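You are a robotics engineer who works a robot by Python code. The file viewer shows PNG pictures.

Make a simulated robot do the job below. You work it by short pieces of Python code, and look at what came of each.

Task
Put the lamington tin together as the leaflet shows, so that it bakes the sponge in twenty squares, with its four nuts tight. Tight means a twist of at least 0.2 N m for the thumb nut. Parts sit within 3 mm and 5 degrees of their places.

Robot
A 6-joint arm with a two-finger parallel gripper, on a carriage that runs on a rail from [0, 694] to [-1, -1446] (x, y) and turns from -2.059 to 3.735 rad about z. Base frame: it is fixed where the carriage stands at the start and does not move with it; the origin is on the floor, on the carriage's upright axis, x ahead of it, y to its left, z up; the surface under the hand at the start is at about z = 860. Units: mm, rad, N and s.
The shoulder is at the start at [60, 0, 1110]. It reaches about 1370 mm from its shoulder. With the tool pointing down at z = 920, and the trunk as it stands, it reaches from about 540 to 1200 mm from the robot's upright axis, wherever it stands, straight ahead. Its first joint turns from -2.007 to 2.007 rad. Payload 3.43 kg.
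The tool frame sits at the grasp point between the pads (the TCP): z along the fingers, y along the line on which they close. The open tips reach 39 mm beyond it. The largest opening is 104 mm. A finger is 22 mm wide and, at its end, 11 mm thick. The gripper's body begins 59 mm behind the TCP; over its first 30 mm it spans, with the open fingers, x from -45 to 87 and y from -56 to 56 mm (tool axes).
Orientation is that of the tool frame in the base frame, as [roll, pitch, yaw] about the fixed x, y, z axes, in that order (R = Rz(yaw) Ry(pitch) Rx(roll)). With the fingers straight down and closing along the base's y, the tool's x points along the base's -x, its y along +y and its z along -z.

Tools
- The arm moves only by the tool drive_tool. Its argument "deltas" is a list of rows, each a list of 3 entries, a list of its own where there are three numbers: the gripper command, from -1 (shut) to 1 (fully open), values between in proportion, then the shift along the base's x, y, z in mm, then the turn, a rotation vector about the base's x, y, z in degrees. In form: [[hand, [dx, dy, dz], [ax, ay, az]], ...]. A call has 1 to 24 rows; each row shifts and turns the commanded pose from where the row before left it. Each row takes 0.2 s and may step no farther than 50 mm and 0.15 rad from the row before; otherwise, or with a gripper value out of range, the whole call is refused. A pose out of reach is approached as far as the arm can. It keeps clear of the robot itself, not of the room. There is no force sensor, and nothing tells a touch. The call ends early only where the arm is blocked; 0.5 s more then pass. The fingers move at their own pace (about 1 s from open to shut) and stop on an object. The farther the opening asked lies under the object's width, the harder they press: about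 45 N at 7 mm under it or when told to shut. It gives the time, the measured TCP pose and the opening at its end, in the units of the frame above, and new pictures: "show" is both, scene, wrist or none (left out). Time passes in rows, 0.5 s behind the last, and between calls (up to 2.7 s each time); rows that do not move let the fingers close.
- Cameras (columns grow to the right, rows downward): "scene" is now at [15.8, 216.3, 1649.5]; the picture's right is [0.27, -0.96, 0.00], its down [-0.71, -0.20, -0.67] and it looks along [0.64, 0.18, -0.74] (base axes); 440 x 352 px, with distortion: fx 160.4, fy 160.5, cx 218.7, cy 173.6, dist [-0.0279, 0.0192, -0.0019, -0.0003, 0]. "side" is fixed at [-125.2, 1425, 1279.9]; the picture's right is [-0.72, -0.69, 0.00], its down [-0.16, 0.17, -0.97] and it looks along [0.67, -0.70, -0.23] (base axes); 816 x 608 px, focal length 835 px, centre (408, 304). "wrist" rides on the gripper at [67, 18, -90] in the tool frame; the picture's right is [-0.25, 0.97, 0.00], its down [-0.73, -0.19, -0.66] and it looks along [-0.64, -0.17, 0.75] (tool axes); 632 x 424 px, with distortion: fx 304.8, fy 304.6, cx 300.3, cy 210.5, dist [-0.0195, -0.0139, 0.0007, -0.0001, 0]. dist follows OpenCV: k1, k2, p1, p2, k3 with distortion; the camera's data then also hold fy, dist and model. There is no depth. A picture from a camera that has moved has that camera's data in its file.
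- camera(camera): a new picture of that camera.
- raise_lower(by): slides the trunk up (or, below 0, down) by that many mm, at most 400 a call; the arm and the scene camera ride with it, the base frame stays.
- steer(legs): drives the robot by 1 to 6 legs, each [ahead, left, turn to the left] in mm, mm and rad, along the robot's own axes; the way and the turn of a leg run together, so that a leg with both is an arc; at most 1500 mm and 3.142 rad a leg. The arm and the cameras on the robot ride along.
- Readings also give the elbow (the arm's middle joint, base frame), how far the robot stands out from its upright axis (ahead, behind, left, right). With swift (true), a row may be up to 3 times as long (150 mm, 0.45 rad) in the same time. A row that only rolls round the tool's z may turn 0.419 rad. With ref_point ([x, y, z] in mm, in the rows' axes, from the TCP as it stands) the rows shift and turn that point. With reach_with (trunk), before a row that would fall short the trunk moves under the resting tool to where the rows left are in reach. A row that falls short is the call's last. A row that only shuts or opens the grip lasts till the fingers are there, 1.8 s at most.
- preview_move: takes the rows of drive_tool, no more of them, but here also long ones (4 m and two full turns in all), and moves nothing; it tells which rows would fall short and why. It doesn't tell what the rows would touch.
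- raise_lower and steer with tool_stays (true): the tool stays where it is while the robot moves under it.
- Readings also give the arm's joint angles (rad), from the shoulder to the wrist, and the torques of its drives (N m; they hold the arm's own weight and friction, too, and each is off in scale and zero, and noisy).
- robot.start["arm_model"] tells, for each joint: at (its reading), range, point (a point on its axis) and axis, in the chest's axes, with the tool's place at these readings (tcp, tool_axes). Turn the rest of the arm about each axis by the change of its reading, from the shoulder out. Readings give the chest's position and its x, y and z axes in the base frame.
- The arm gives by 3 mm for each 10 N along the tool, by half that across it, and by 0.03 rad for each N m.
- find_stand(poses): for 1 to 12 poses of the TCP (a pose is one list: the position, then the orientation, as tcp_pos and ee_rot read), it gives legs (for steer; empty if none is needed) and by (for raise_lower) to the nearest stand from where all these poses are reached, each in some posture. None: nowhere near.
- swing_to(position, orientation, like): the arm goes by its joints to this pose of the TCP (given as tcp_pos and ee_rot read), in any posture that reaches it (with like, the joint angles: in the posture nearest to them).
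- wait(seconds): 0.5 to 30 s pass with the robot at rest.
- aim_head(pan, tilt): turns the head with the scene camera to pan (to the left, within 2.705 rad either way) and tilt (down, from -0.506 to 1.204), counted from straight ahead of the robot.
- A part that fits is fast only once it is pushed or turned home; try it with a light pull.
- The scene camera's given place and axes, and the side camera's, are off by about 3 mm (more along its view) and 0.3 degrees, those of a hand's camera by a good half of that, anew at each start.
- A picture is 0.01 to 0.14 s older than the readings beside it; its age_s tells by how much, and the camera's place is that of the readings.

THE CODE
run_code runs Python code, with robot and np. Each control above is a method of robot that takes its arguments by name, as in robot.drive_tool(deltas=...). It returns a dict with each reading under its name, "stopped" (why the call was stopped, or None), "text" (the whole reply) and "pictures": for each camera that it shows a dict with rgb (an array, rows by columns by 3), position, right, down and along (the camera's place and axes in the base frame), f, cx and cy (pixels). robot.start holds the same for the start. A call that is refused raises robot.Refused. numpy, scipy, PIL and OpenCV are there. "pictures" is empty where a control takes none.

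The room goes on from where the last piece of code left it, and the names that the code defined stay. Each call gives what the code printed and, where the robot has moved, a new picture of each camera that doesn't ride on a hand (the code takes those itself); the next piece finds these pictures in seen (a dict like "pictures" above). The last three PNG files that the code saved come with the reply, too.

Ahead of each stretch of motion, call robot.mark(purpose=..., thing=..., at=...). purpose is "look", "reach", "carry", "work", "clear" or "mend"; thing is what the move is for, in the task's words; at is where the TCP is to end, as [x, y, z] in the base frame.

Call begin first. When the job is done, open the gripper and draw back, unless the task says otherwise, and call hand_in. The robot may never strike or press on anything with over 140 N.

Request:
begin()

```text
The code runs in /workdir/runs/start0.
t: 0.0
tcp_pos: [704.8, 92.7, 1126.0]
ee_rot: [3.141, -0.001, -3.141]
finger_gap: 104.0
joint angles: [-0.141, 0.482, 0.0, 2.082, 0.0, 0.578, 0.141]
joint torques: [-0.77, -36.22, -0.84, -12.56, -0.27, -0.31, -0.33]
elbow: [416.1, 51.6, 1697.2]
trunk travel left (down, up): [-725.0, 265.0]
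robot x, y, heading: [0.1, -0.9, -0.001]
stands out: [769.0, 275.0, 924.0, 1676.0]
chest position: [0.1, 0.7, 1109.7]
chest axes: [[1.0, 0.0, 0.0], [0.0, 1.0, 0.0], [0.0, 0.0, 1.0]]
head pan, tilt: [0.278, 0.838]
at 0 s; pictures: scene, side
```

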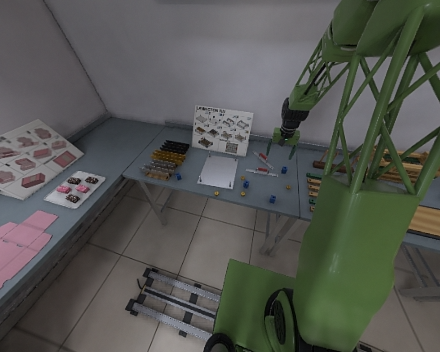

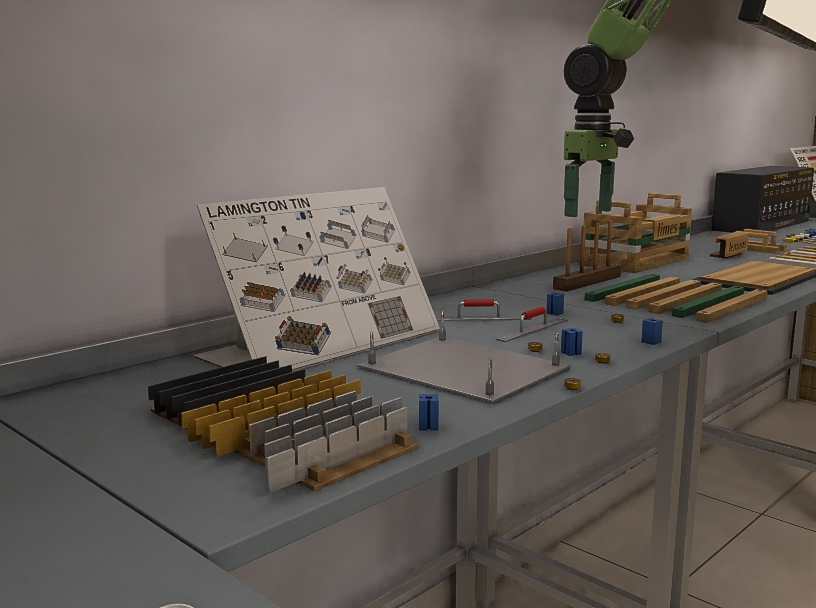

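```python
from PIL import Image
import cv2
print(robot.start.keys())
print(robot.start['arm_model'])
for k,v in robot.start['pictures'].items():
    print(k,{a:(b if a!='rgb' else b.shape) for a,b in v.items()})
def save(name,arr,box=None,s=1):
    im=Image.fromarray(arr)
    if box: im=im.crop(box)
    if s!=1: im=im.resize((int(im.width*s),int(im.height*s)),Image.LANCZOS)
    im.save(name)
side=robot.start['pictures']['side']
save('a.png',side['rgb'],(190,175,450,375),5)
save('b.png',side['rgb'],(130,270,680,510),2.6)
r=robot.camera(camera='wrist')
print(r['text'])
w=r['pictures']['wrist']
print({a:(b if a!='rgb' else b.shape) for a,b in w.items()})
save('c.png',w['rgb'],None,2)
```

```text
dict_keys(['stopped', 'text', 't', 'tcp_pos', 'ee_rot', 'finger_gap', 'joint angles', 'joint torques', 'elbow', 'trunk travel left (down, up)', 'robot x, y, heading', 'stands out', 'chest position', 'chest axes', 'head pan, tilt', 'pictures', 'arm_model'])
{'at': [-0.14172, 0.48119, 0.0, 2.08235, 0.0, 0.57805, 0.14155], 'range': [[-1.95477, 1.95477], [-0.31416, 2.70526], [0.0, 0.0], [0.03491, 2.56563], [-2.86234, 2.86234], [-2.00713, 2.00713], [-3.00197, 3.00197]], 'point': [[60.0, 0.0, -100.0], [60.0, 0.0, 0.0], [154.9, 13.5, 183.5], [416.9, 50.9, 590.1], [535.0, 67.8, 492.2], [704.2, 91.9, 230.2], [704.2, 91.9, 160.2]], 'axis': [[0.0, 0.0, -1.0], [-0.1413, 0.99, 0.0], [0.0, 0.0, 0.0], [-0.1413, 0.99, 0.0], [0.5409, 0.0772, -0.8375], [-0.1412, 0.99, 0.0], [0.0, 0.0, -1.0]], 'slides': [False, False, False, False, False, False, False], 'tcp': [704.2, 91.9, 15.7], 'tool_axes': [[-1.0, -0.0001, 0.0], [-0.0001, 1.0, 0.0], [0.0, 0.0, -1.0]]}
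scene {'position': array([  15.8,  216.3, 1649.5]), 'right': array([ 0.2738, -0.9618,  0.    ]), 'down': array([-0.7149, -0.2035, -0.669 ]), 'along': array([ 0.6434,  0.1832, -0.7433]), 'f': 160.4, 'cx': 218.7, 'cy': 173.6, 'fy': 160.5, 'dist': array([-0.0279,  0.0192, -0.0019, -0.0003,  0.    ]), 'model': 'radial', 'age_s': 0.044, 'rgb': (352, 440, 3)}
wrist {'position': array([ 637.4,  109.5, 1215.2]), 'right': array([2.534e-01, 9.673e-01, 1.000e-04]), 'down': array([ 0.73  , -0.1913,  0.6562]), 'along': array([ 0.6348, -0.1662, -0.7546]), 'f': 304.8, 'cx': 300.3, 'cy': 210.5, 'fy': 304.6, 'dist': array([-0.0195, -0.0139,  0.0007, -0.0001,  0.    ]), 'model': 'radial', 'age_s': 0.026, 'rgb': (424, 632, 3)}
side {'position': array([-125.2, 1425. , 1279.9]), 'right': array([-0.721, -0.693,  0.   ]), 'down': array([-0.1588,  0.1653, -0.9734]), 'along': array([ 0.6745, -0.7018, -0.2292]), 'f': 835.2, 'cx': 408.0, 'cy': 304.0, 'age_s': 0.05, 'rgb': (608, 816, 3)}
taken
{'position': array([ 637.4,  109.5, 1215.2]), 'right': array([2.534e-01, 9.673e-01, 1.000e-04]), 'down': array([ 0.73  , -0.1913,  0.6562]), 'along': array([ 0.6348, -0.1662, -0.7546]), 'f': 304.8, 'cx': 300.3, 'cy': 210.5, 'fy': 304.6, 'dist': array([-0.0195, -0.0139,  0.0007, -0.0001,  0.    ]), 'model': 'radial', 'age_s': 0.026, 'rgb': (424, 632, 3)}
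at 0 s; pictures: a.png, b.png, c.png
```

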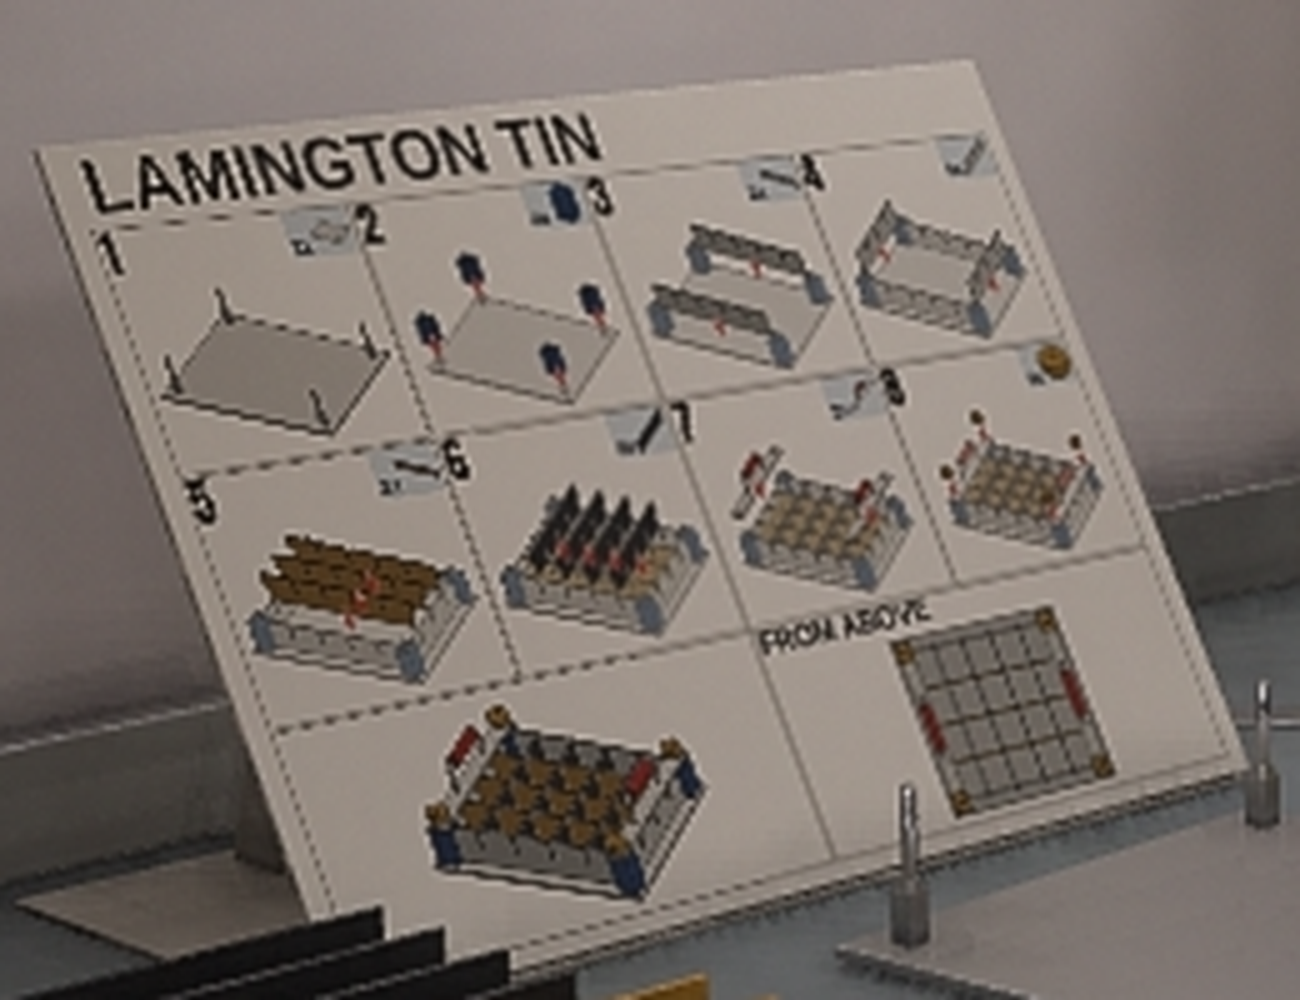

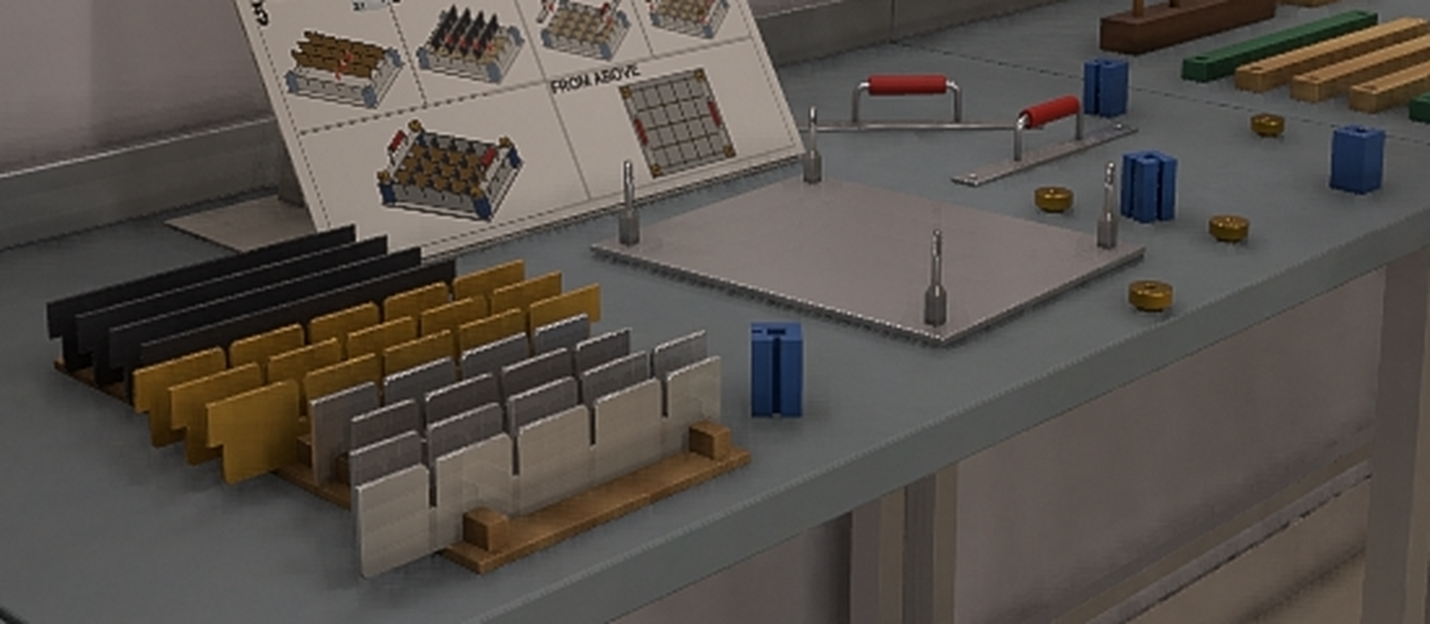

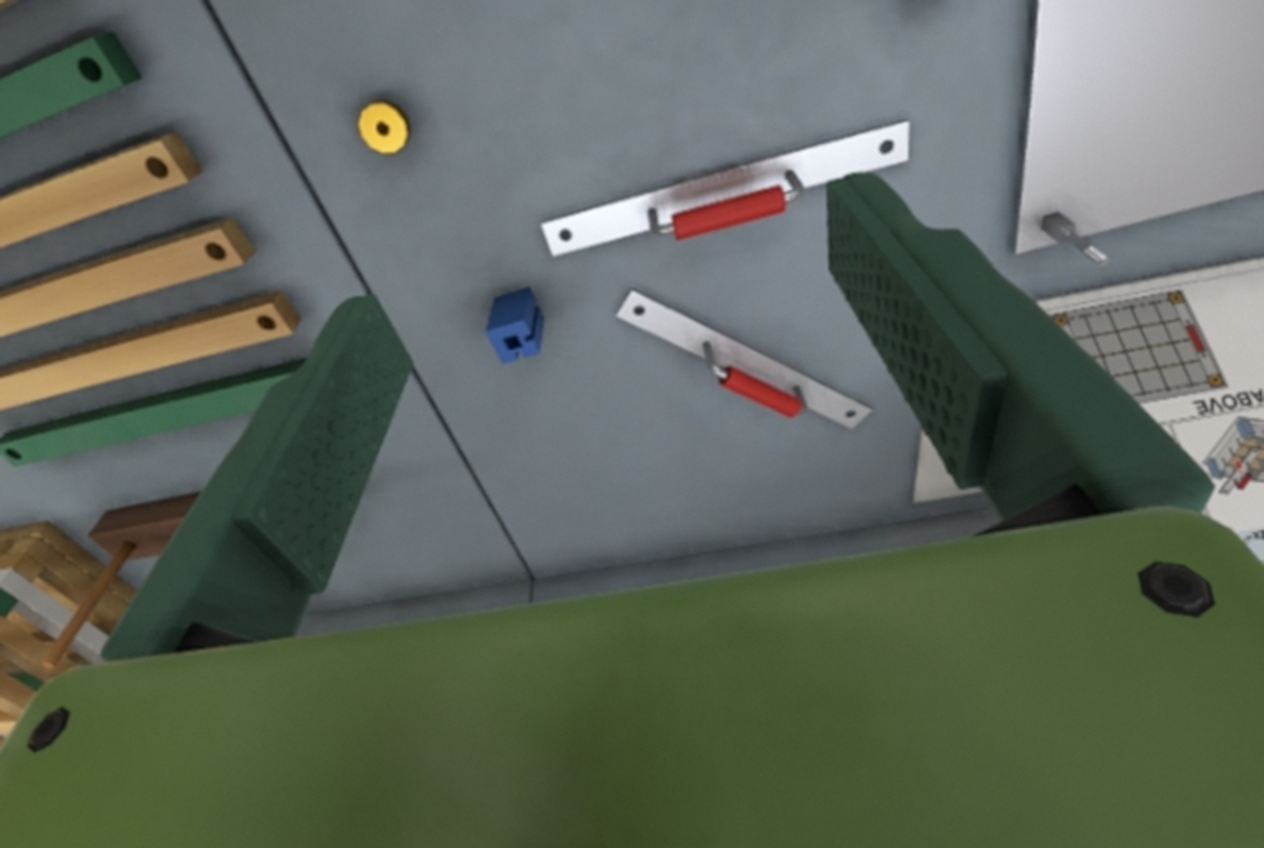

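```python
from scipy.spatial.transform import Rotation as Rot
from scipy.optimize import least_squares
import pickle, os
def K_of(c): return np.array([[c['f'],0,c['cx']],[0,c.get('fy',c['f']),c['cy']],[0,0,1.]])
def D_of(c): return np.array(c.get('dist',np.zeros(5)),float)
def Rc_of(c):
    M=np.array([c['right'],c['down'],c['along']],float)
    U,S,Vt=np.linalg.svd(M); return U@Vt
def proj(c,P):
    P=np.asarray(P,float); sh=P.shape[:-1]; P=P.reshape(-1,3)
    Q=(P-c['position'])@Rc_of(c).T
    x=Q[:,0]/Q[:,2]; y=Q[:,1]/Q[:,2]
    k1,k2,p1,p2,k3=D_of(c); r2=x*x+y*y
    rad=1+k1*r2+k2*r2*r2+k3*r2**3
    xd=x*rad+2*p1*x*y+p2*(r2+2*x*x); yd=y*rad+p1*(r2+2*y*y)+2*p2*x*y
    uv=np.stack([c['f']*xd+c['cx'],c.get('fy',c['f'])*yd+c['cy']],-1)
    bad=(Q[:,2]<=1)|(r2>2.6 if 'dist' in c and c['f']>200 else r2>8)
    uv[bad]=-1000
    return uv.reshape(sh+(2,))
def ray(c,uv):
    uv=np.asarray(uv,float).reshape(-1,1,2)
    n=cv2.undistortPointsIter(uv,K_of(c),D_of(c),None,None,(cv2.TERM_CRITERIA_COUNT|cv2.TERM_CRITERIA_EPS,50,1e-10)).reshape(-1,2)
    d=np.c_[n,np.ones(len(n))]@Rc_of(c)
    return d/np.linalg.norm(d,axis=1,keepdims=True)
def onz(c,uv,z):
    d=ray(c,uv); t=(z-c['position'][2])/d[:,2]
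    return (c['position']+d*t[:,None]).squeeze()
def tri(obs):
    A=np.zeros((3,3)); b=np.zeros(3)
    for c,uv in obs:
        d=ray(c,uv)[0]; M=np.eye(3)-np.outer(d,d); A+=M; b+=M@c['position']
    P=np.linalg.solve(A,b)
    return P,[np.round(proj(c,P)-np.array(uv),2) for c,uv in obs]
def ortho(c,x0,x1,y0,y1,z,s=2):
    # picture: up=+x, left=+y
    xs=np.arange(x1,x0,-1/s); ys=np.arange(y1,y0,-1/s)
    X,Y=np.meshgrid(xs,ys,indexing='ij')
    uv=proj(c,np.stack([X,Y,np.full_like(X,z)],-1)).astype(np.float32)
    return cv2.remap(c['rgb'],uv[...,0],uv[...,1],cv2.INTER_CUBIC)
def crop(c,box,s,name=None,grid=10,marks=None,gain=1.0,lines=None):
    x0,y0,x1,y1=box
    rgb=c['rgb'] if isinstance(c,dict) else c
    W=int((x1-x0)*s); H=int((y1-y0)*s)
    U,V=np.meshgrid(x0+np.arange(W)/s,y0+np.arange(H)/s)
    im=cv2.remap(rgb,U.astype(np.float32),V.astype(np.float32),cv2.INTER_CUBIC)
    if gain!=1: im=np.clip(255*(im/255.)**(1/gain),0,255).astype(np.uint8)
    im=np.ascontiguousarray(im)
    if grid:
        for u in range(int(np.ceil(x0/grid)*grid),int(x1),grid):
            X=int((u-x0)*s); cv2.line(im,(X,0),(X,8),(255,255,0),1); cv2.putText(im,str(u),(X+2,20),0,0.4,(255,255,0),1)
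        for v in range(int(np.ceil(y0/grid)*grid),int(y1),grid):
            Y=int((v-y0)*s); cv2.line(im,(0,Y),(8,Y),(255,255,0),1); cv2.putText(im,str(v),(10,Y+4),0,0.4,(255,255,0),1)
        for u in range(int(np.ceil(x0/grid)*grid),int(x1),grid):
            for v in range(int(np.ceil(y0/grid)*grid),int(y1),grid):
                cv2.circle(im,(int((u-x0)*s),int((v-y0)*s)),1,(0,255,255),-1)
    if marks is not None:
        for m in np.asarray(marks).reshape(-1,2):
            cv2.drawMarker(im,(int(round((m[0]-x0)*s)),int(round((m[1]-y0)*s))),(255,0,255),cv2.MARKER_CROSS,9,1)
    if lines is not None:
        for L in lines:
            pts=np.round((np.asarray(L)-[x0,y0])*s*16).astype(np.int32)
            if np.abs(pts).max()<1e6: cv2.polylines(im,[pts],False,(0,255,0),1,cv2.LINE_AA,4)
    if name: Image.fromarray(im).save(name)
    return im
W0=w; S0=side; C0=robot.start['pictures']['scene']
r2=robot.camera(camera='side')['pictures']['side']
print('diff',np.abs(r2['rgb'].astype(int)-S0['rgb']).mean(), r2['position'])
crop(S0,(340,280,680,440),4.5,'a.png',20,gain=1.3)
crop(S0,(140,340,450,500),5,'b.png',20,gain=1.5)
crop(C0,(130,95,310,215),8,'c.png',10,gain=1.3)
```

```text
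diff 0.7990579044117647 [-125.2 1425.  1279.9]
at 0 s; pictures: a.png, b.png, c.png
```

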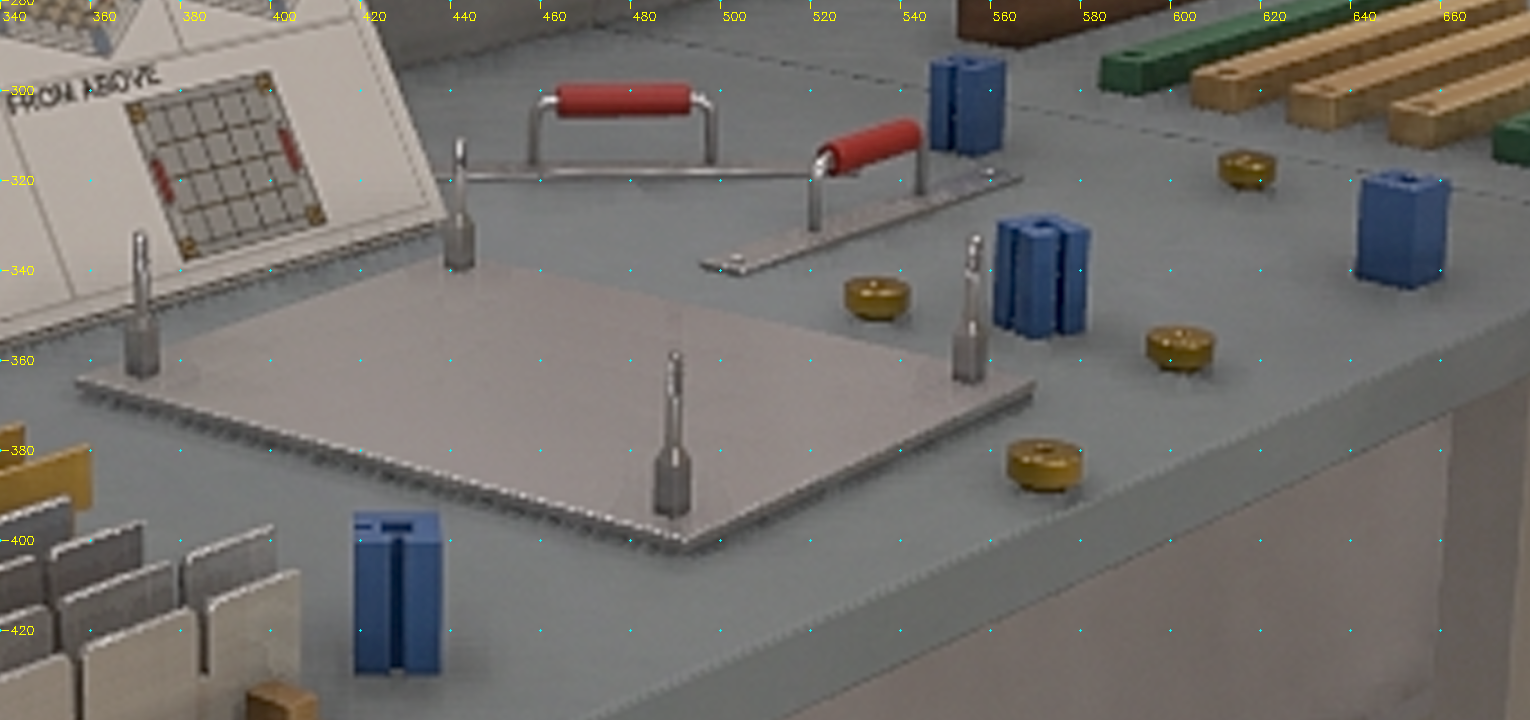

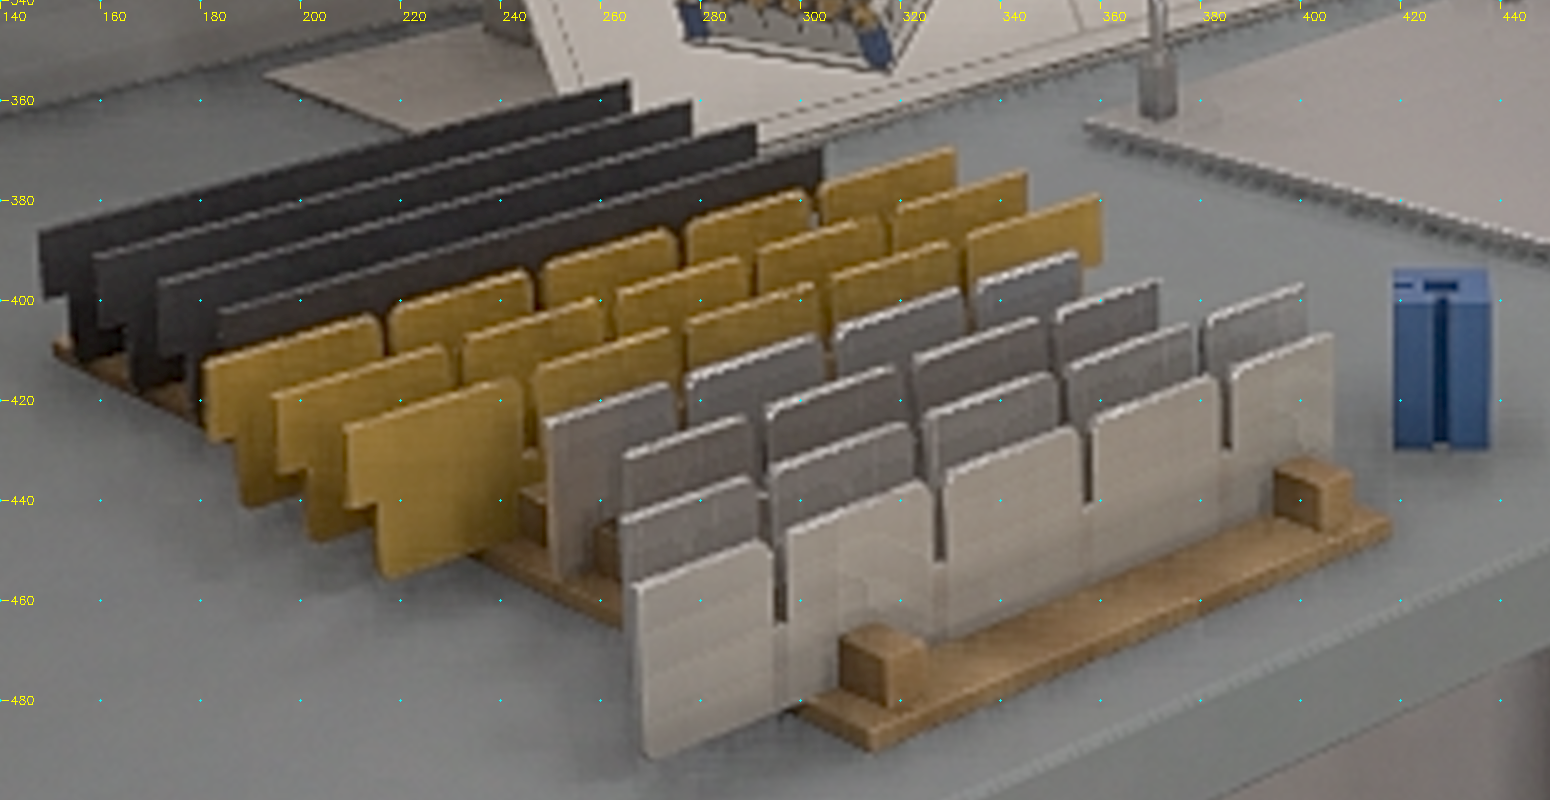

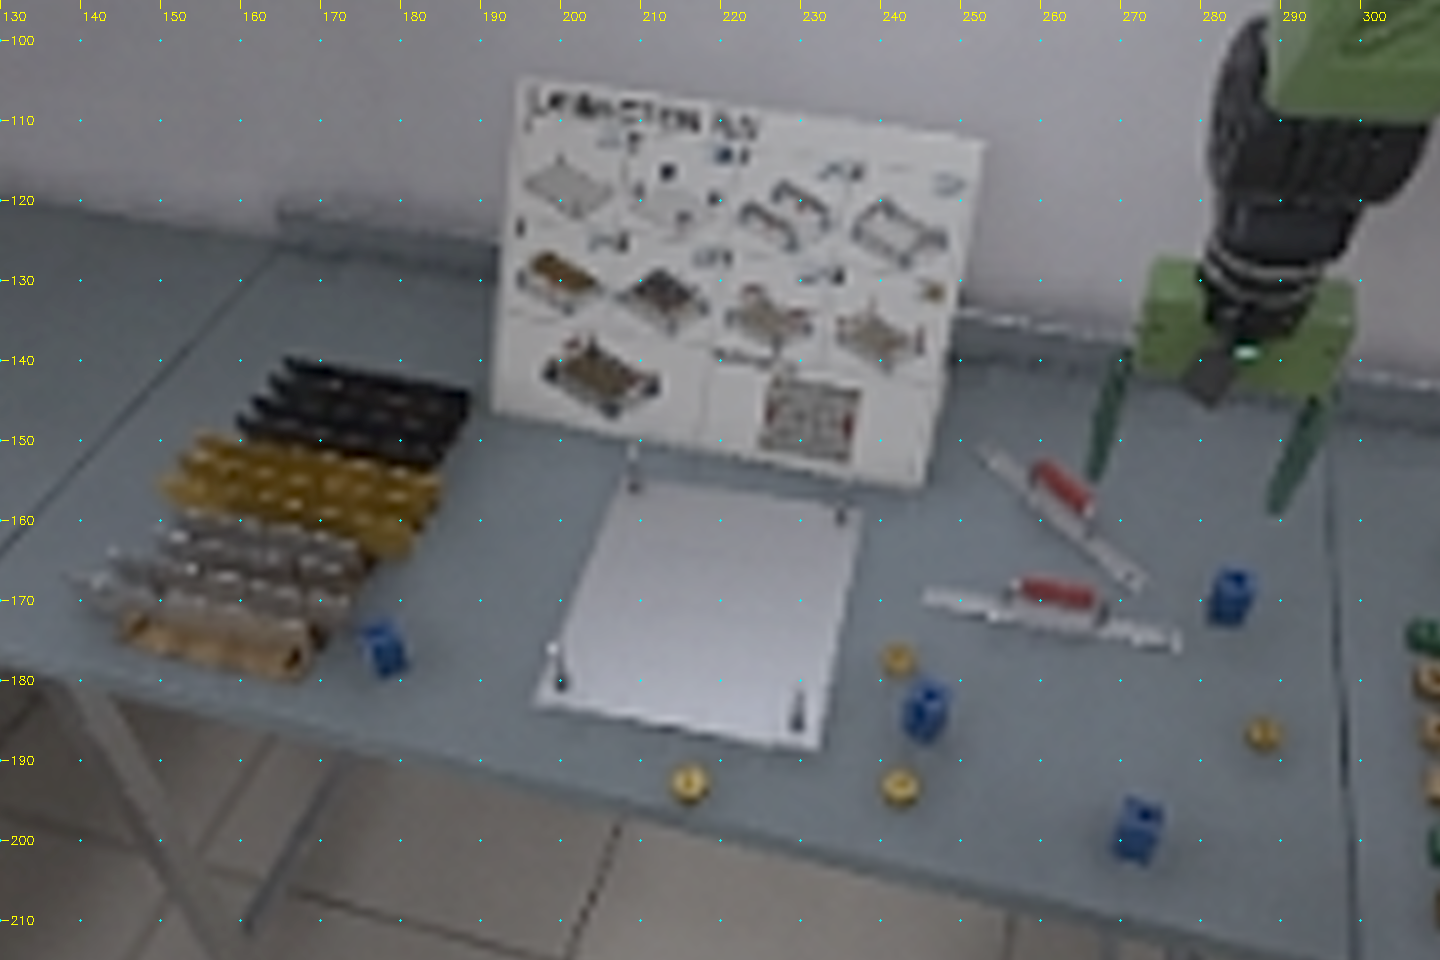

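```python
np.set_printoptions(precision=2,suppress=True,linewidth=160)
pts={'pl_NL':[(S0,(492,399.5)),(C0,(196.7,183))],
'pl_NR':[(S0,(570,365)),(C0,(232.5,188.5))],
'pl_FL':[(S0,(357,364.5)),(C0,(208,154.5))],
'pl_FR':[(W0,(508,126)),(C0,(238,158.5))],
'studFR_top':[(W0,(551,129)),(S0,(442.3,311))],
'studFR_bot':[(W0,(526,110)),(S0,(442,339))],
'nut4':[(W0,(191.5,64)),(S0,(617,315)),(C0,(288,186.5))],
'postD_top':[(W0,(257,171)),(S0,(555,293.7)),(C0,(284.3,167.5))],
'h1a':[(W0,(443,73.5)),(S0,(503.5,338.5))],
'h1b':[(W0,(282.7,117.3)),(S0,(560,318.7))],
}
for k,v in pts.items(): print(k,*tri(v))
for k,uv in dict(NL=(489.3,393.5),NR=(555.2,364),FL=(371.5,363),FR=(442,339)).items(): print(k,onz(S0,uv,864))
for k,uv in dict(A=(428.3,396),B=(571.5,329.5),C=(651.5,320),D=(555,293.7)).items(): print(k,onz(S0,uv,905))
for k,uv in dict(n1=(572,380),n2=(602.3,354.5),n3=(535,343),n4=(617,315)).items(): print(k,onz(S0,uv,875))
Image.fromarray(ortho(S0,500,1100,-100,900,860,1.5)).save('a.png')
Image.fromarray(ortho(C0,500,1100,-100,900,860,1.5)).save('b.png')
Image.fromarray(ortho(W0,500,1100,-100,500,862,2)).save('c.png')
```

```text
pl_NL [577.88 518.56 869.71] [array([0.06, 0.06]), array([-0.  , -0.02])]
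pl_NR [594.66 294.4  869.14] [array([-1.15, -1.  ]), array([0.02, 0.41])]
pl_FL [848.66 534.62 868.86] [array([-0.68, -0.84]), array([0.03, 0.24])]
pl_FR [858.   313.14 875.97] [array([1.69, 1.42]), array([0.13, 0.34])]
studFR_top [841.   329.85 922.75] [array([0.49, 0.65]), array([0.33, 0.34])]
studFR_bot [841.28 330.95 871.56] [array([-0.19, -0.26]), array([-0.16, -0.14])]
nut4 [695.28 -25.39 877.96] [array([-2.68, -0.77]), array([-1.38, -0.34]), array([-0.21,  0.19])]
postD_top [821.38   6.21 907.95] [array([-1.09, -0.05]), array([-0.94, -0.76]), array([-0.14,  0.3 ])]
h1a [776.35 234.55 865.98] [array([-0.59, -0.84]), array([-0.53, -0.31])]
h1b [778.58  49.41 869.43] [array([-1.28, -1.45]), array([-1.07, -0.36])]
NL [607.18 487.83 864.  ]
NR [620.06 295.99 864.  ]
FL [844.6  504.02 864.  ]
FR [858.34 311.2  864.  ]
A [587.42 644.48 905.  ]
B [640.03 219.79 905.  ]
C [572.48  62.73 905.  ]
D [823.36  -0.31 905.  ]
n1 [535.42 376.63 875.  ]
n2 [573.62 226.04 875.  ]
n3 [696.59 246.49 875.  ]
n4 [697.87 -35.48 875.  ]
at 0 s; pictures: a.png, b.png, c.png
```

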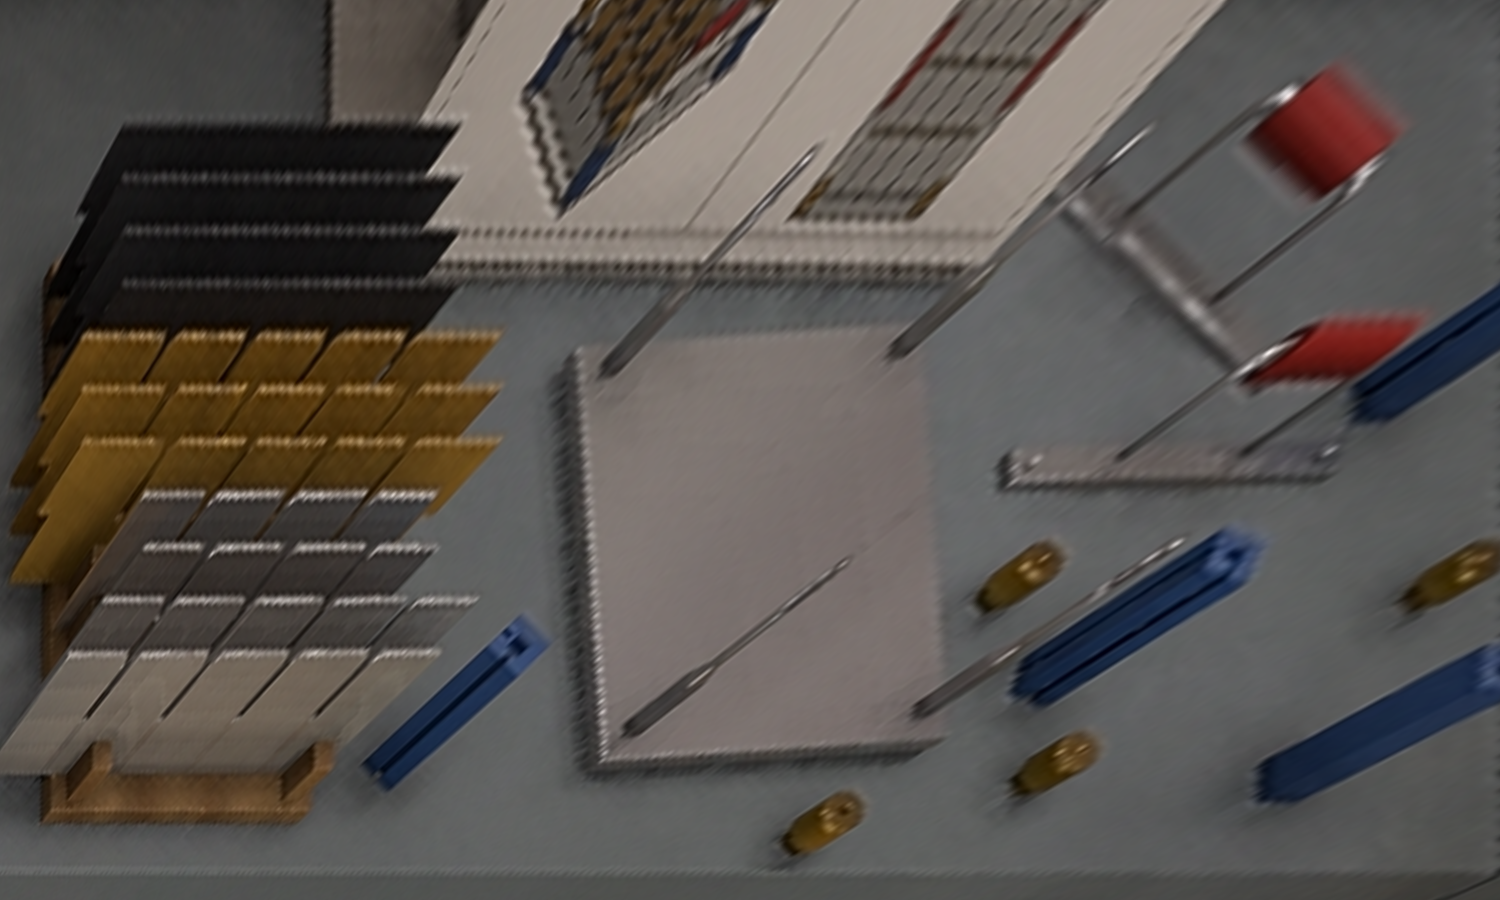

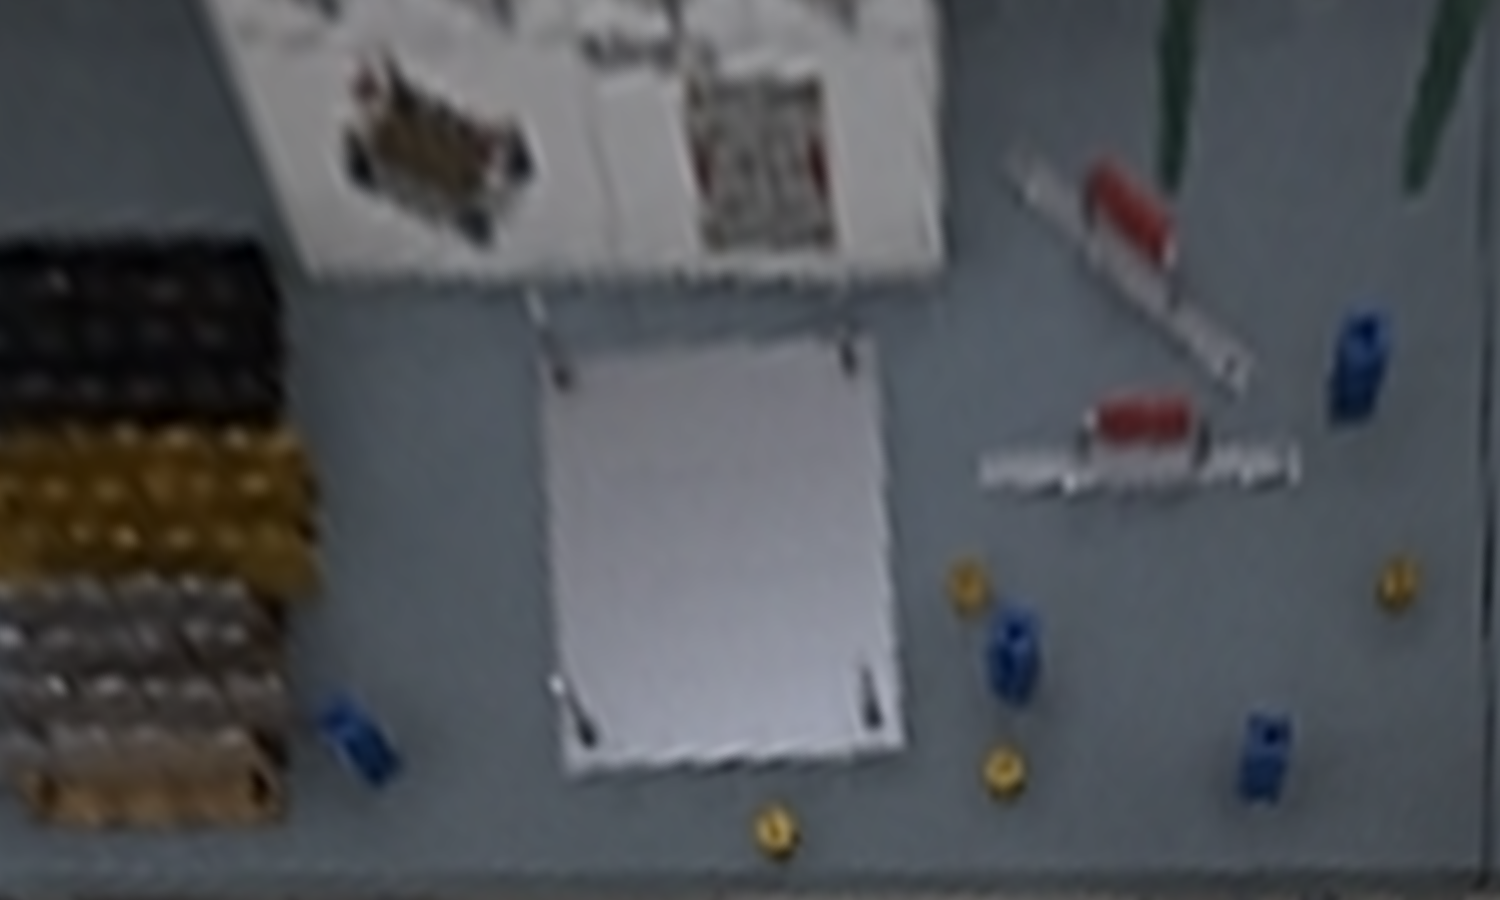

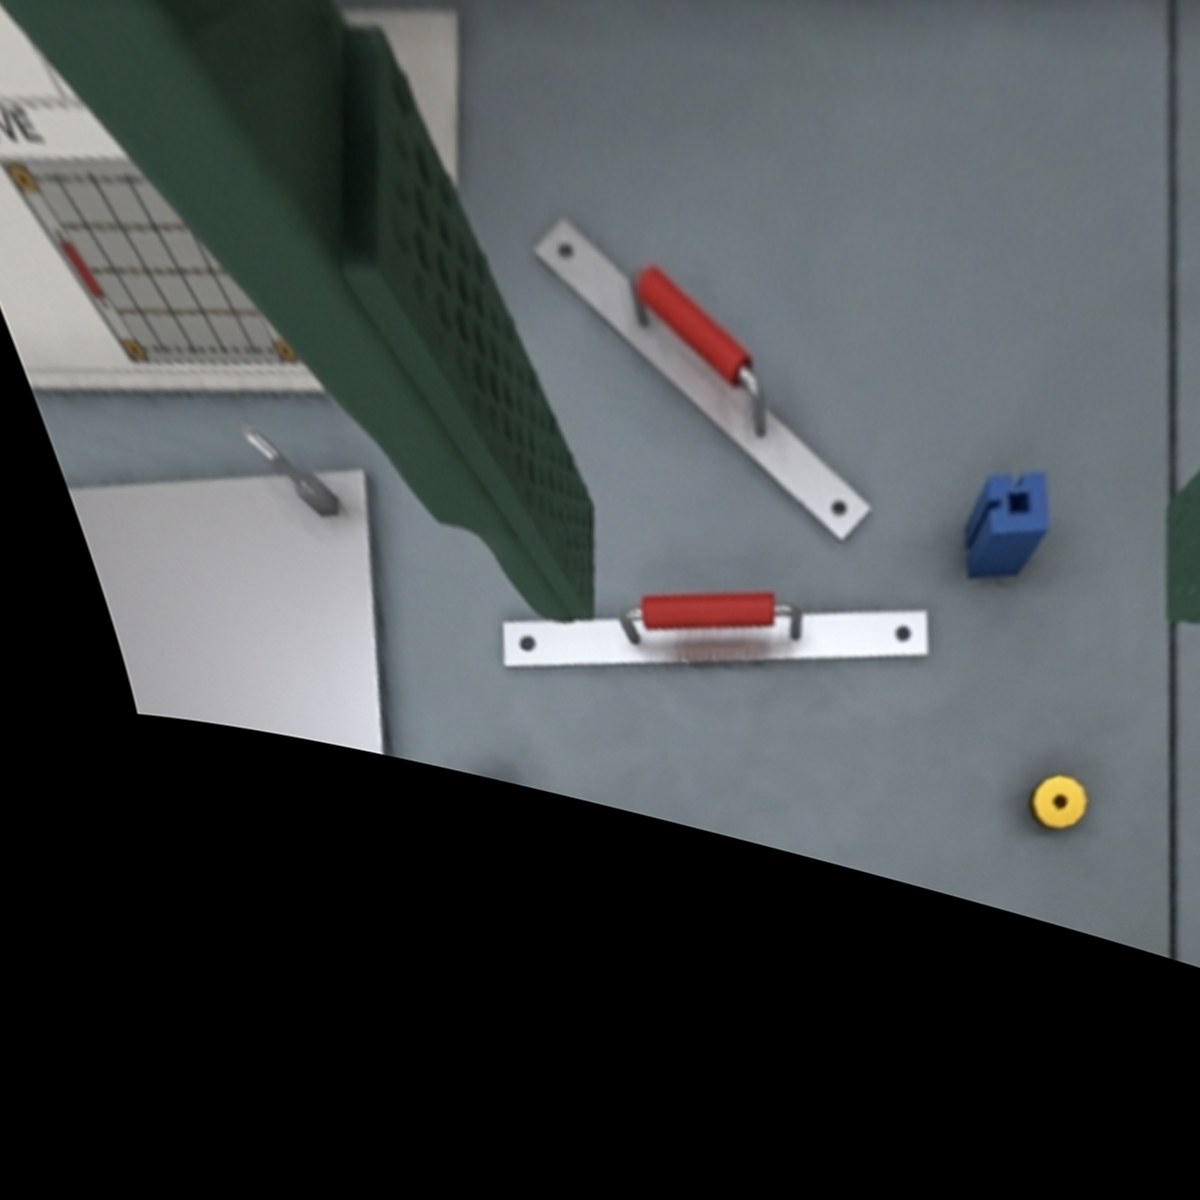

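```python
print(robot.start['text'])
print(robot.start['tcp_pos'],robot.start['ee_rot'])
def Rtool(e): return Rot.from_euler('xyz',e).as_matrix()
R0=Rtool(robot.start['ee_rot']); p0=np.array(robot.start['tcp_pos'])
print(R0.T@(W0['position']-p0)); print(np.round(Rc_of(W0)@R0,5).tolist())
print(repr(W0['position'].tolist()),W0['right'].tolist())
crop(W0,(400,70,632,290),5.5,'a.png',10,gain=1.8)
crop(W0,(40,130,230,340),5.5,'b.png',10,gain=1.8)
crop(S0,(555,110,625,230),8,'c.png',10,gain=1.5)
```

```text
t: 0.0
tcp_pos: [704.8, 92.7, 1126.0]
ee_rot: [3.141, -0.001, -3.141]
finger_gap: 104.0
joint angles: [-0.141, 0.482, 0.0, 2.082, 0.0, 0.578, 0.141]
joint torques: [-0.77, -36.22, -0.84, -12.56, -0.27, -0.31, -0.33]
elbow: [416.1, 51.6, 1697.2]
trunk travel left (down, up): [-725.0, 265.0]
robot x, y, heading: [0.1, -0.9, -0.001]
stands out: [769.0, 275.0, 924.0, 1676.0]
chest position: [0.1, 0.7, 1109.7]
chest axes: [[1.0, 0.0, 0.0], [0.0, 1.0, 0.0], [0.0, 0.0, 1.0]]
head pan, tilt: [0.278, 0.838]
[704.8, 92.7, 1126.0] [3.141, -0.001, -3.141]
[ 67.48  16.89 -89.12]
[[-0.25398, 0.96721, 0.00021], [-0.72919, -0.19133, -0.65702], [-0.63544, -0.16703, 0.75387]]
[637.4, 109.5, 1215.2] [0.2534, 0.9673, 0.0001]
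at 0 s; pictures: a.png, b.png, c.png
```

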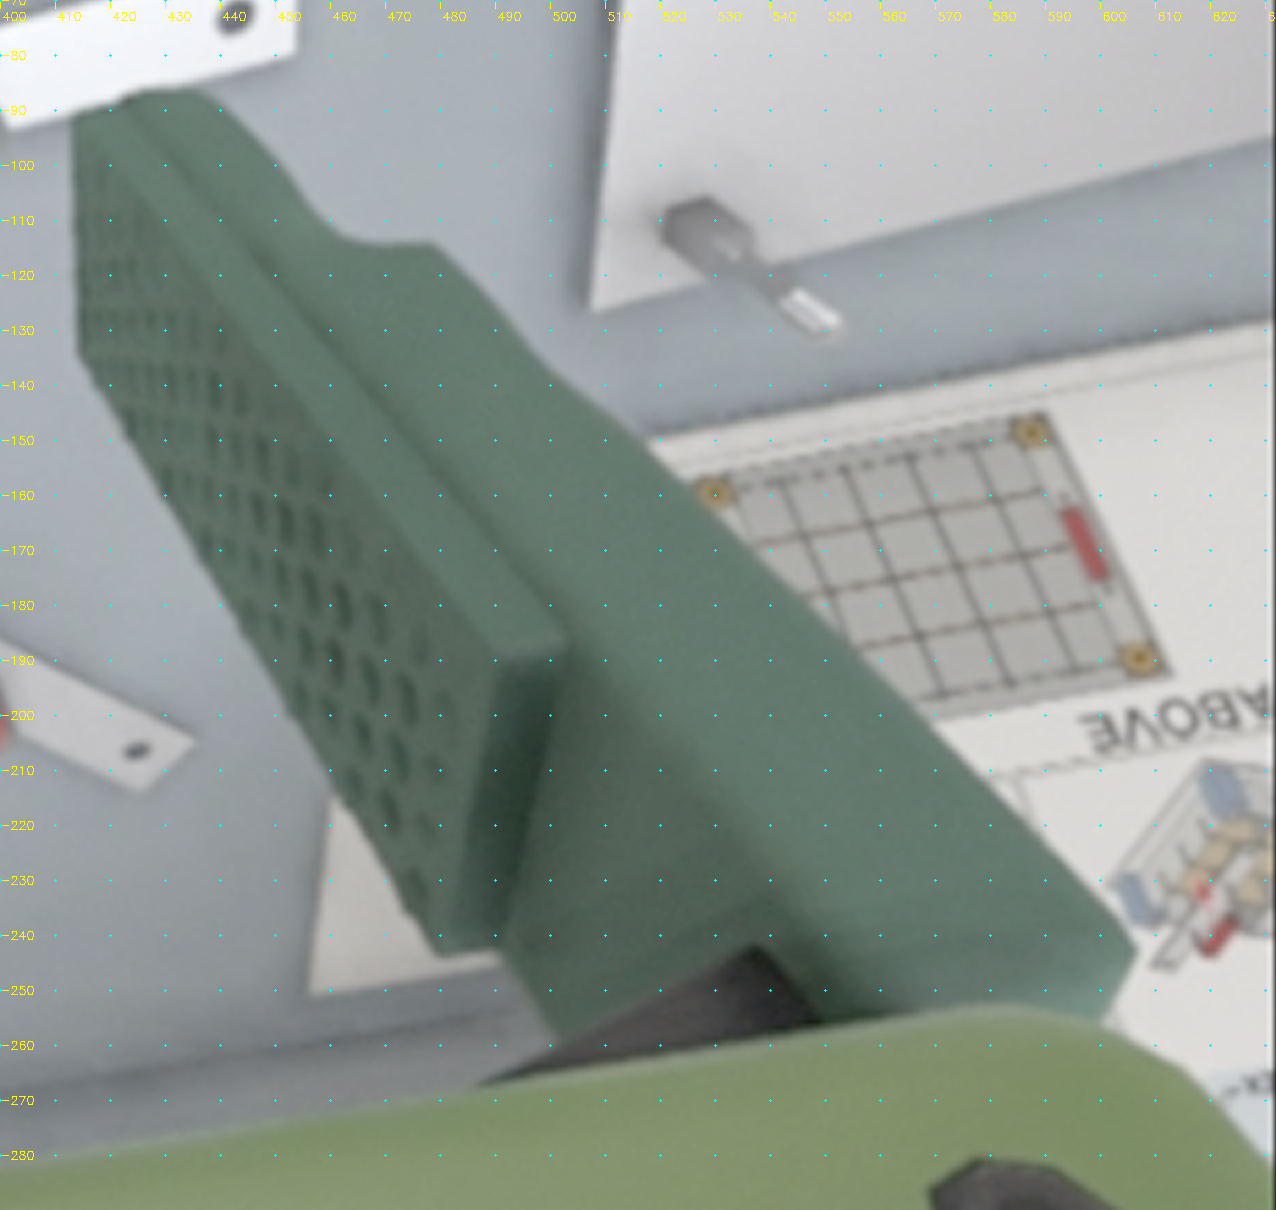

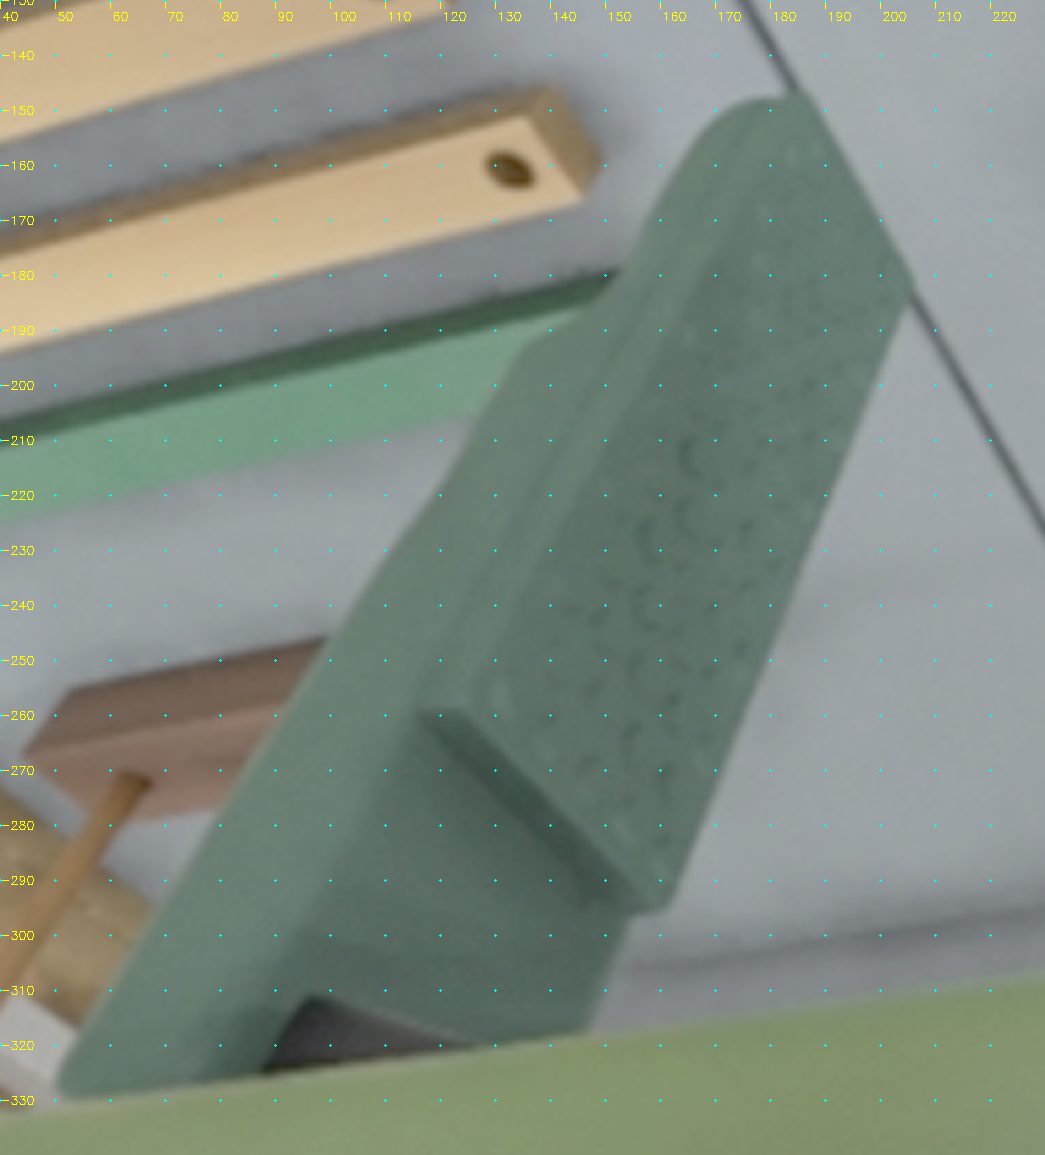

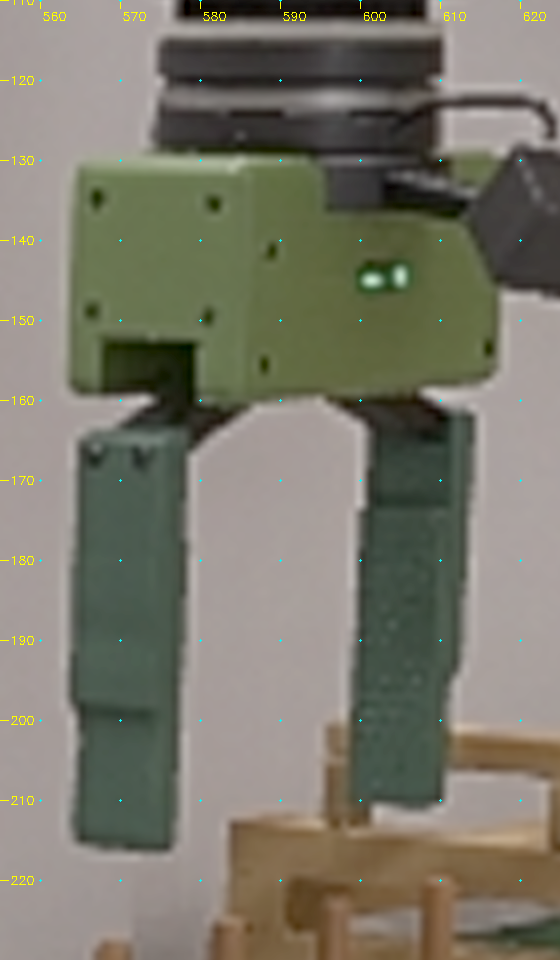

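```python
Rdown=np.diag([-1.,1,-1])
tc=np.array([66.9,17.6,-89.7]); Rct=Rc_of(W0)@Rdown   # camera axes in tool frame (rows)
WT=dict(W0); WT['position']=tc; WT['right'],WT['down'],WT['along']=Rct
def onplane(c,uv,n,d0):
    d=ray(c,uv); n=np.array(n,float); t=(d0-c['position']@n)/(d@n)
    return (c['position']+d*t[:,None]).squeeze()
print(onplane(WT,[(413.2,91),(414.3,134.5),(479.5,244),(491,190)],[0,1,0],52))
print(onplane(WT,[(186,146.5),(206,181),(161.5,295),(123.5,259)],[0,1,0],-52))
print(onplane(WT,[(436,86.5),(461,113),(478.5,114),(500,138),(607,243),(503,187)],[1,0,0],11))
# leaflet rectification
src=np.float32([[196.8,204.2],[384.5,187],[440,328.5],[262,373]])
dst=np.float32([[0,0],[1500,0],[1500,1100],[0,1100]])
Hm=cv2.getPerspectiveTransform(src,dst)
acc=np.mean([robot.camera(camera='side')['pictures']['side']['rgb'].astype(float) for i in range(6)],0).astype(np.uint8)
Image.fromarray(cv2.warpPerspective(acc,Hm,(1500,1100),flags=cv2.INTER_CUBIC)).save('a.png')
print(onz(S0,[(440,328.5),(262,373)],862))
print(*tri([(S0,(384.5,187)),(C0,(253.3,112.5))]));print(*tri([(S0,(196.8,204.2)),(C0,(194.5,104.8))]))
```

```text
[[ 10.87  52.    39.24]
 [ -9.75  52.    39.14]
 [-10.17  52.   -29.01]
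 [ 10.99  52.   -29.72]]
[[ 12.2  -52.    37.14]
 [ -8.56 -52.    37.56]
 [ -8.94 -52.   -29.68]
 [ 11.84 -52.   -30.45]]
[[ 11.    60.92  38.01]
 [ 11.    60.67  11.61]
 [ 11.    65.11   8.33]
 [ 11.    64.22  -8.25]
 [ 11.    64.66 -50.81]
 [ 11.    54.96 -29.48]]
[[916.02 252.03 862.  ]
 [937.61 659.71 862.  ]]
[1049.14  271.36 1130.01] [array([-0.62, -1.06]), array([0.04, 0.38])]
[1052.57  690.73 1128.82] [array([-0.24, -0.44]), array([0.03, 0.12])]
at 0 s; pictures: a.png
```

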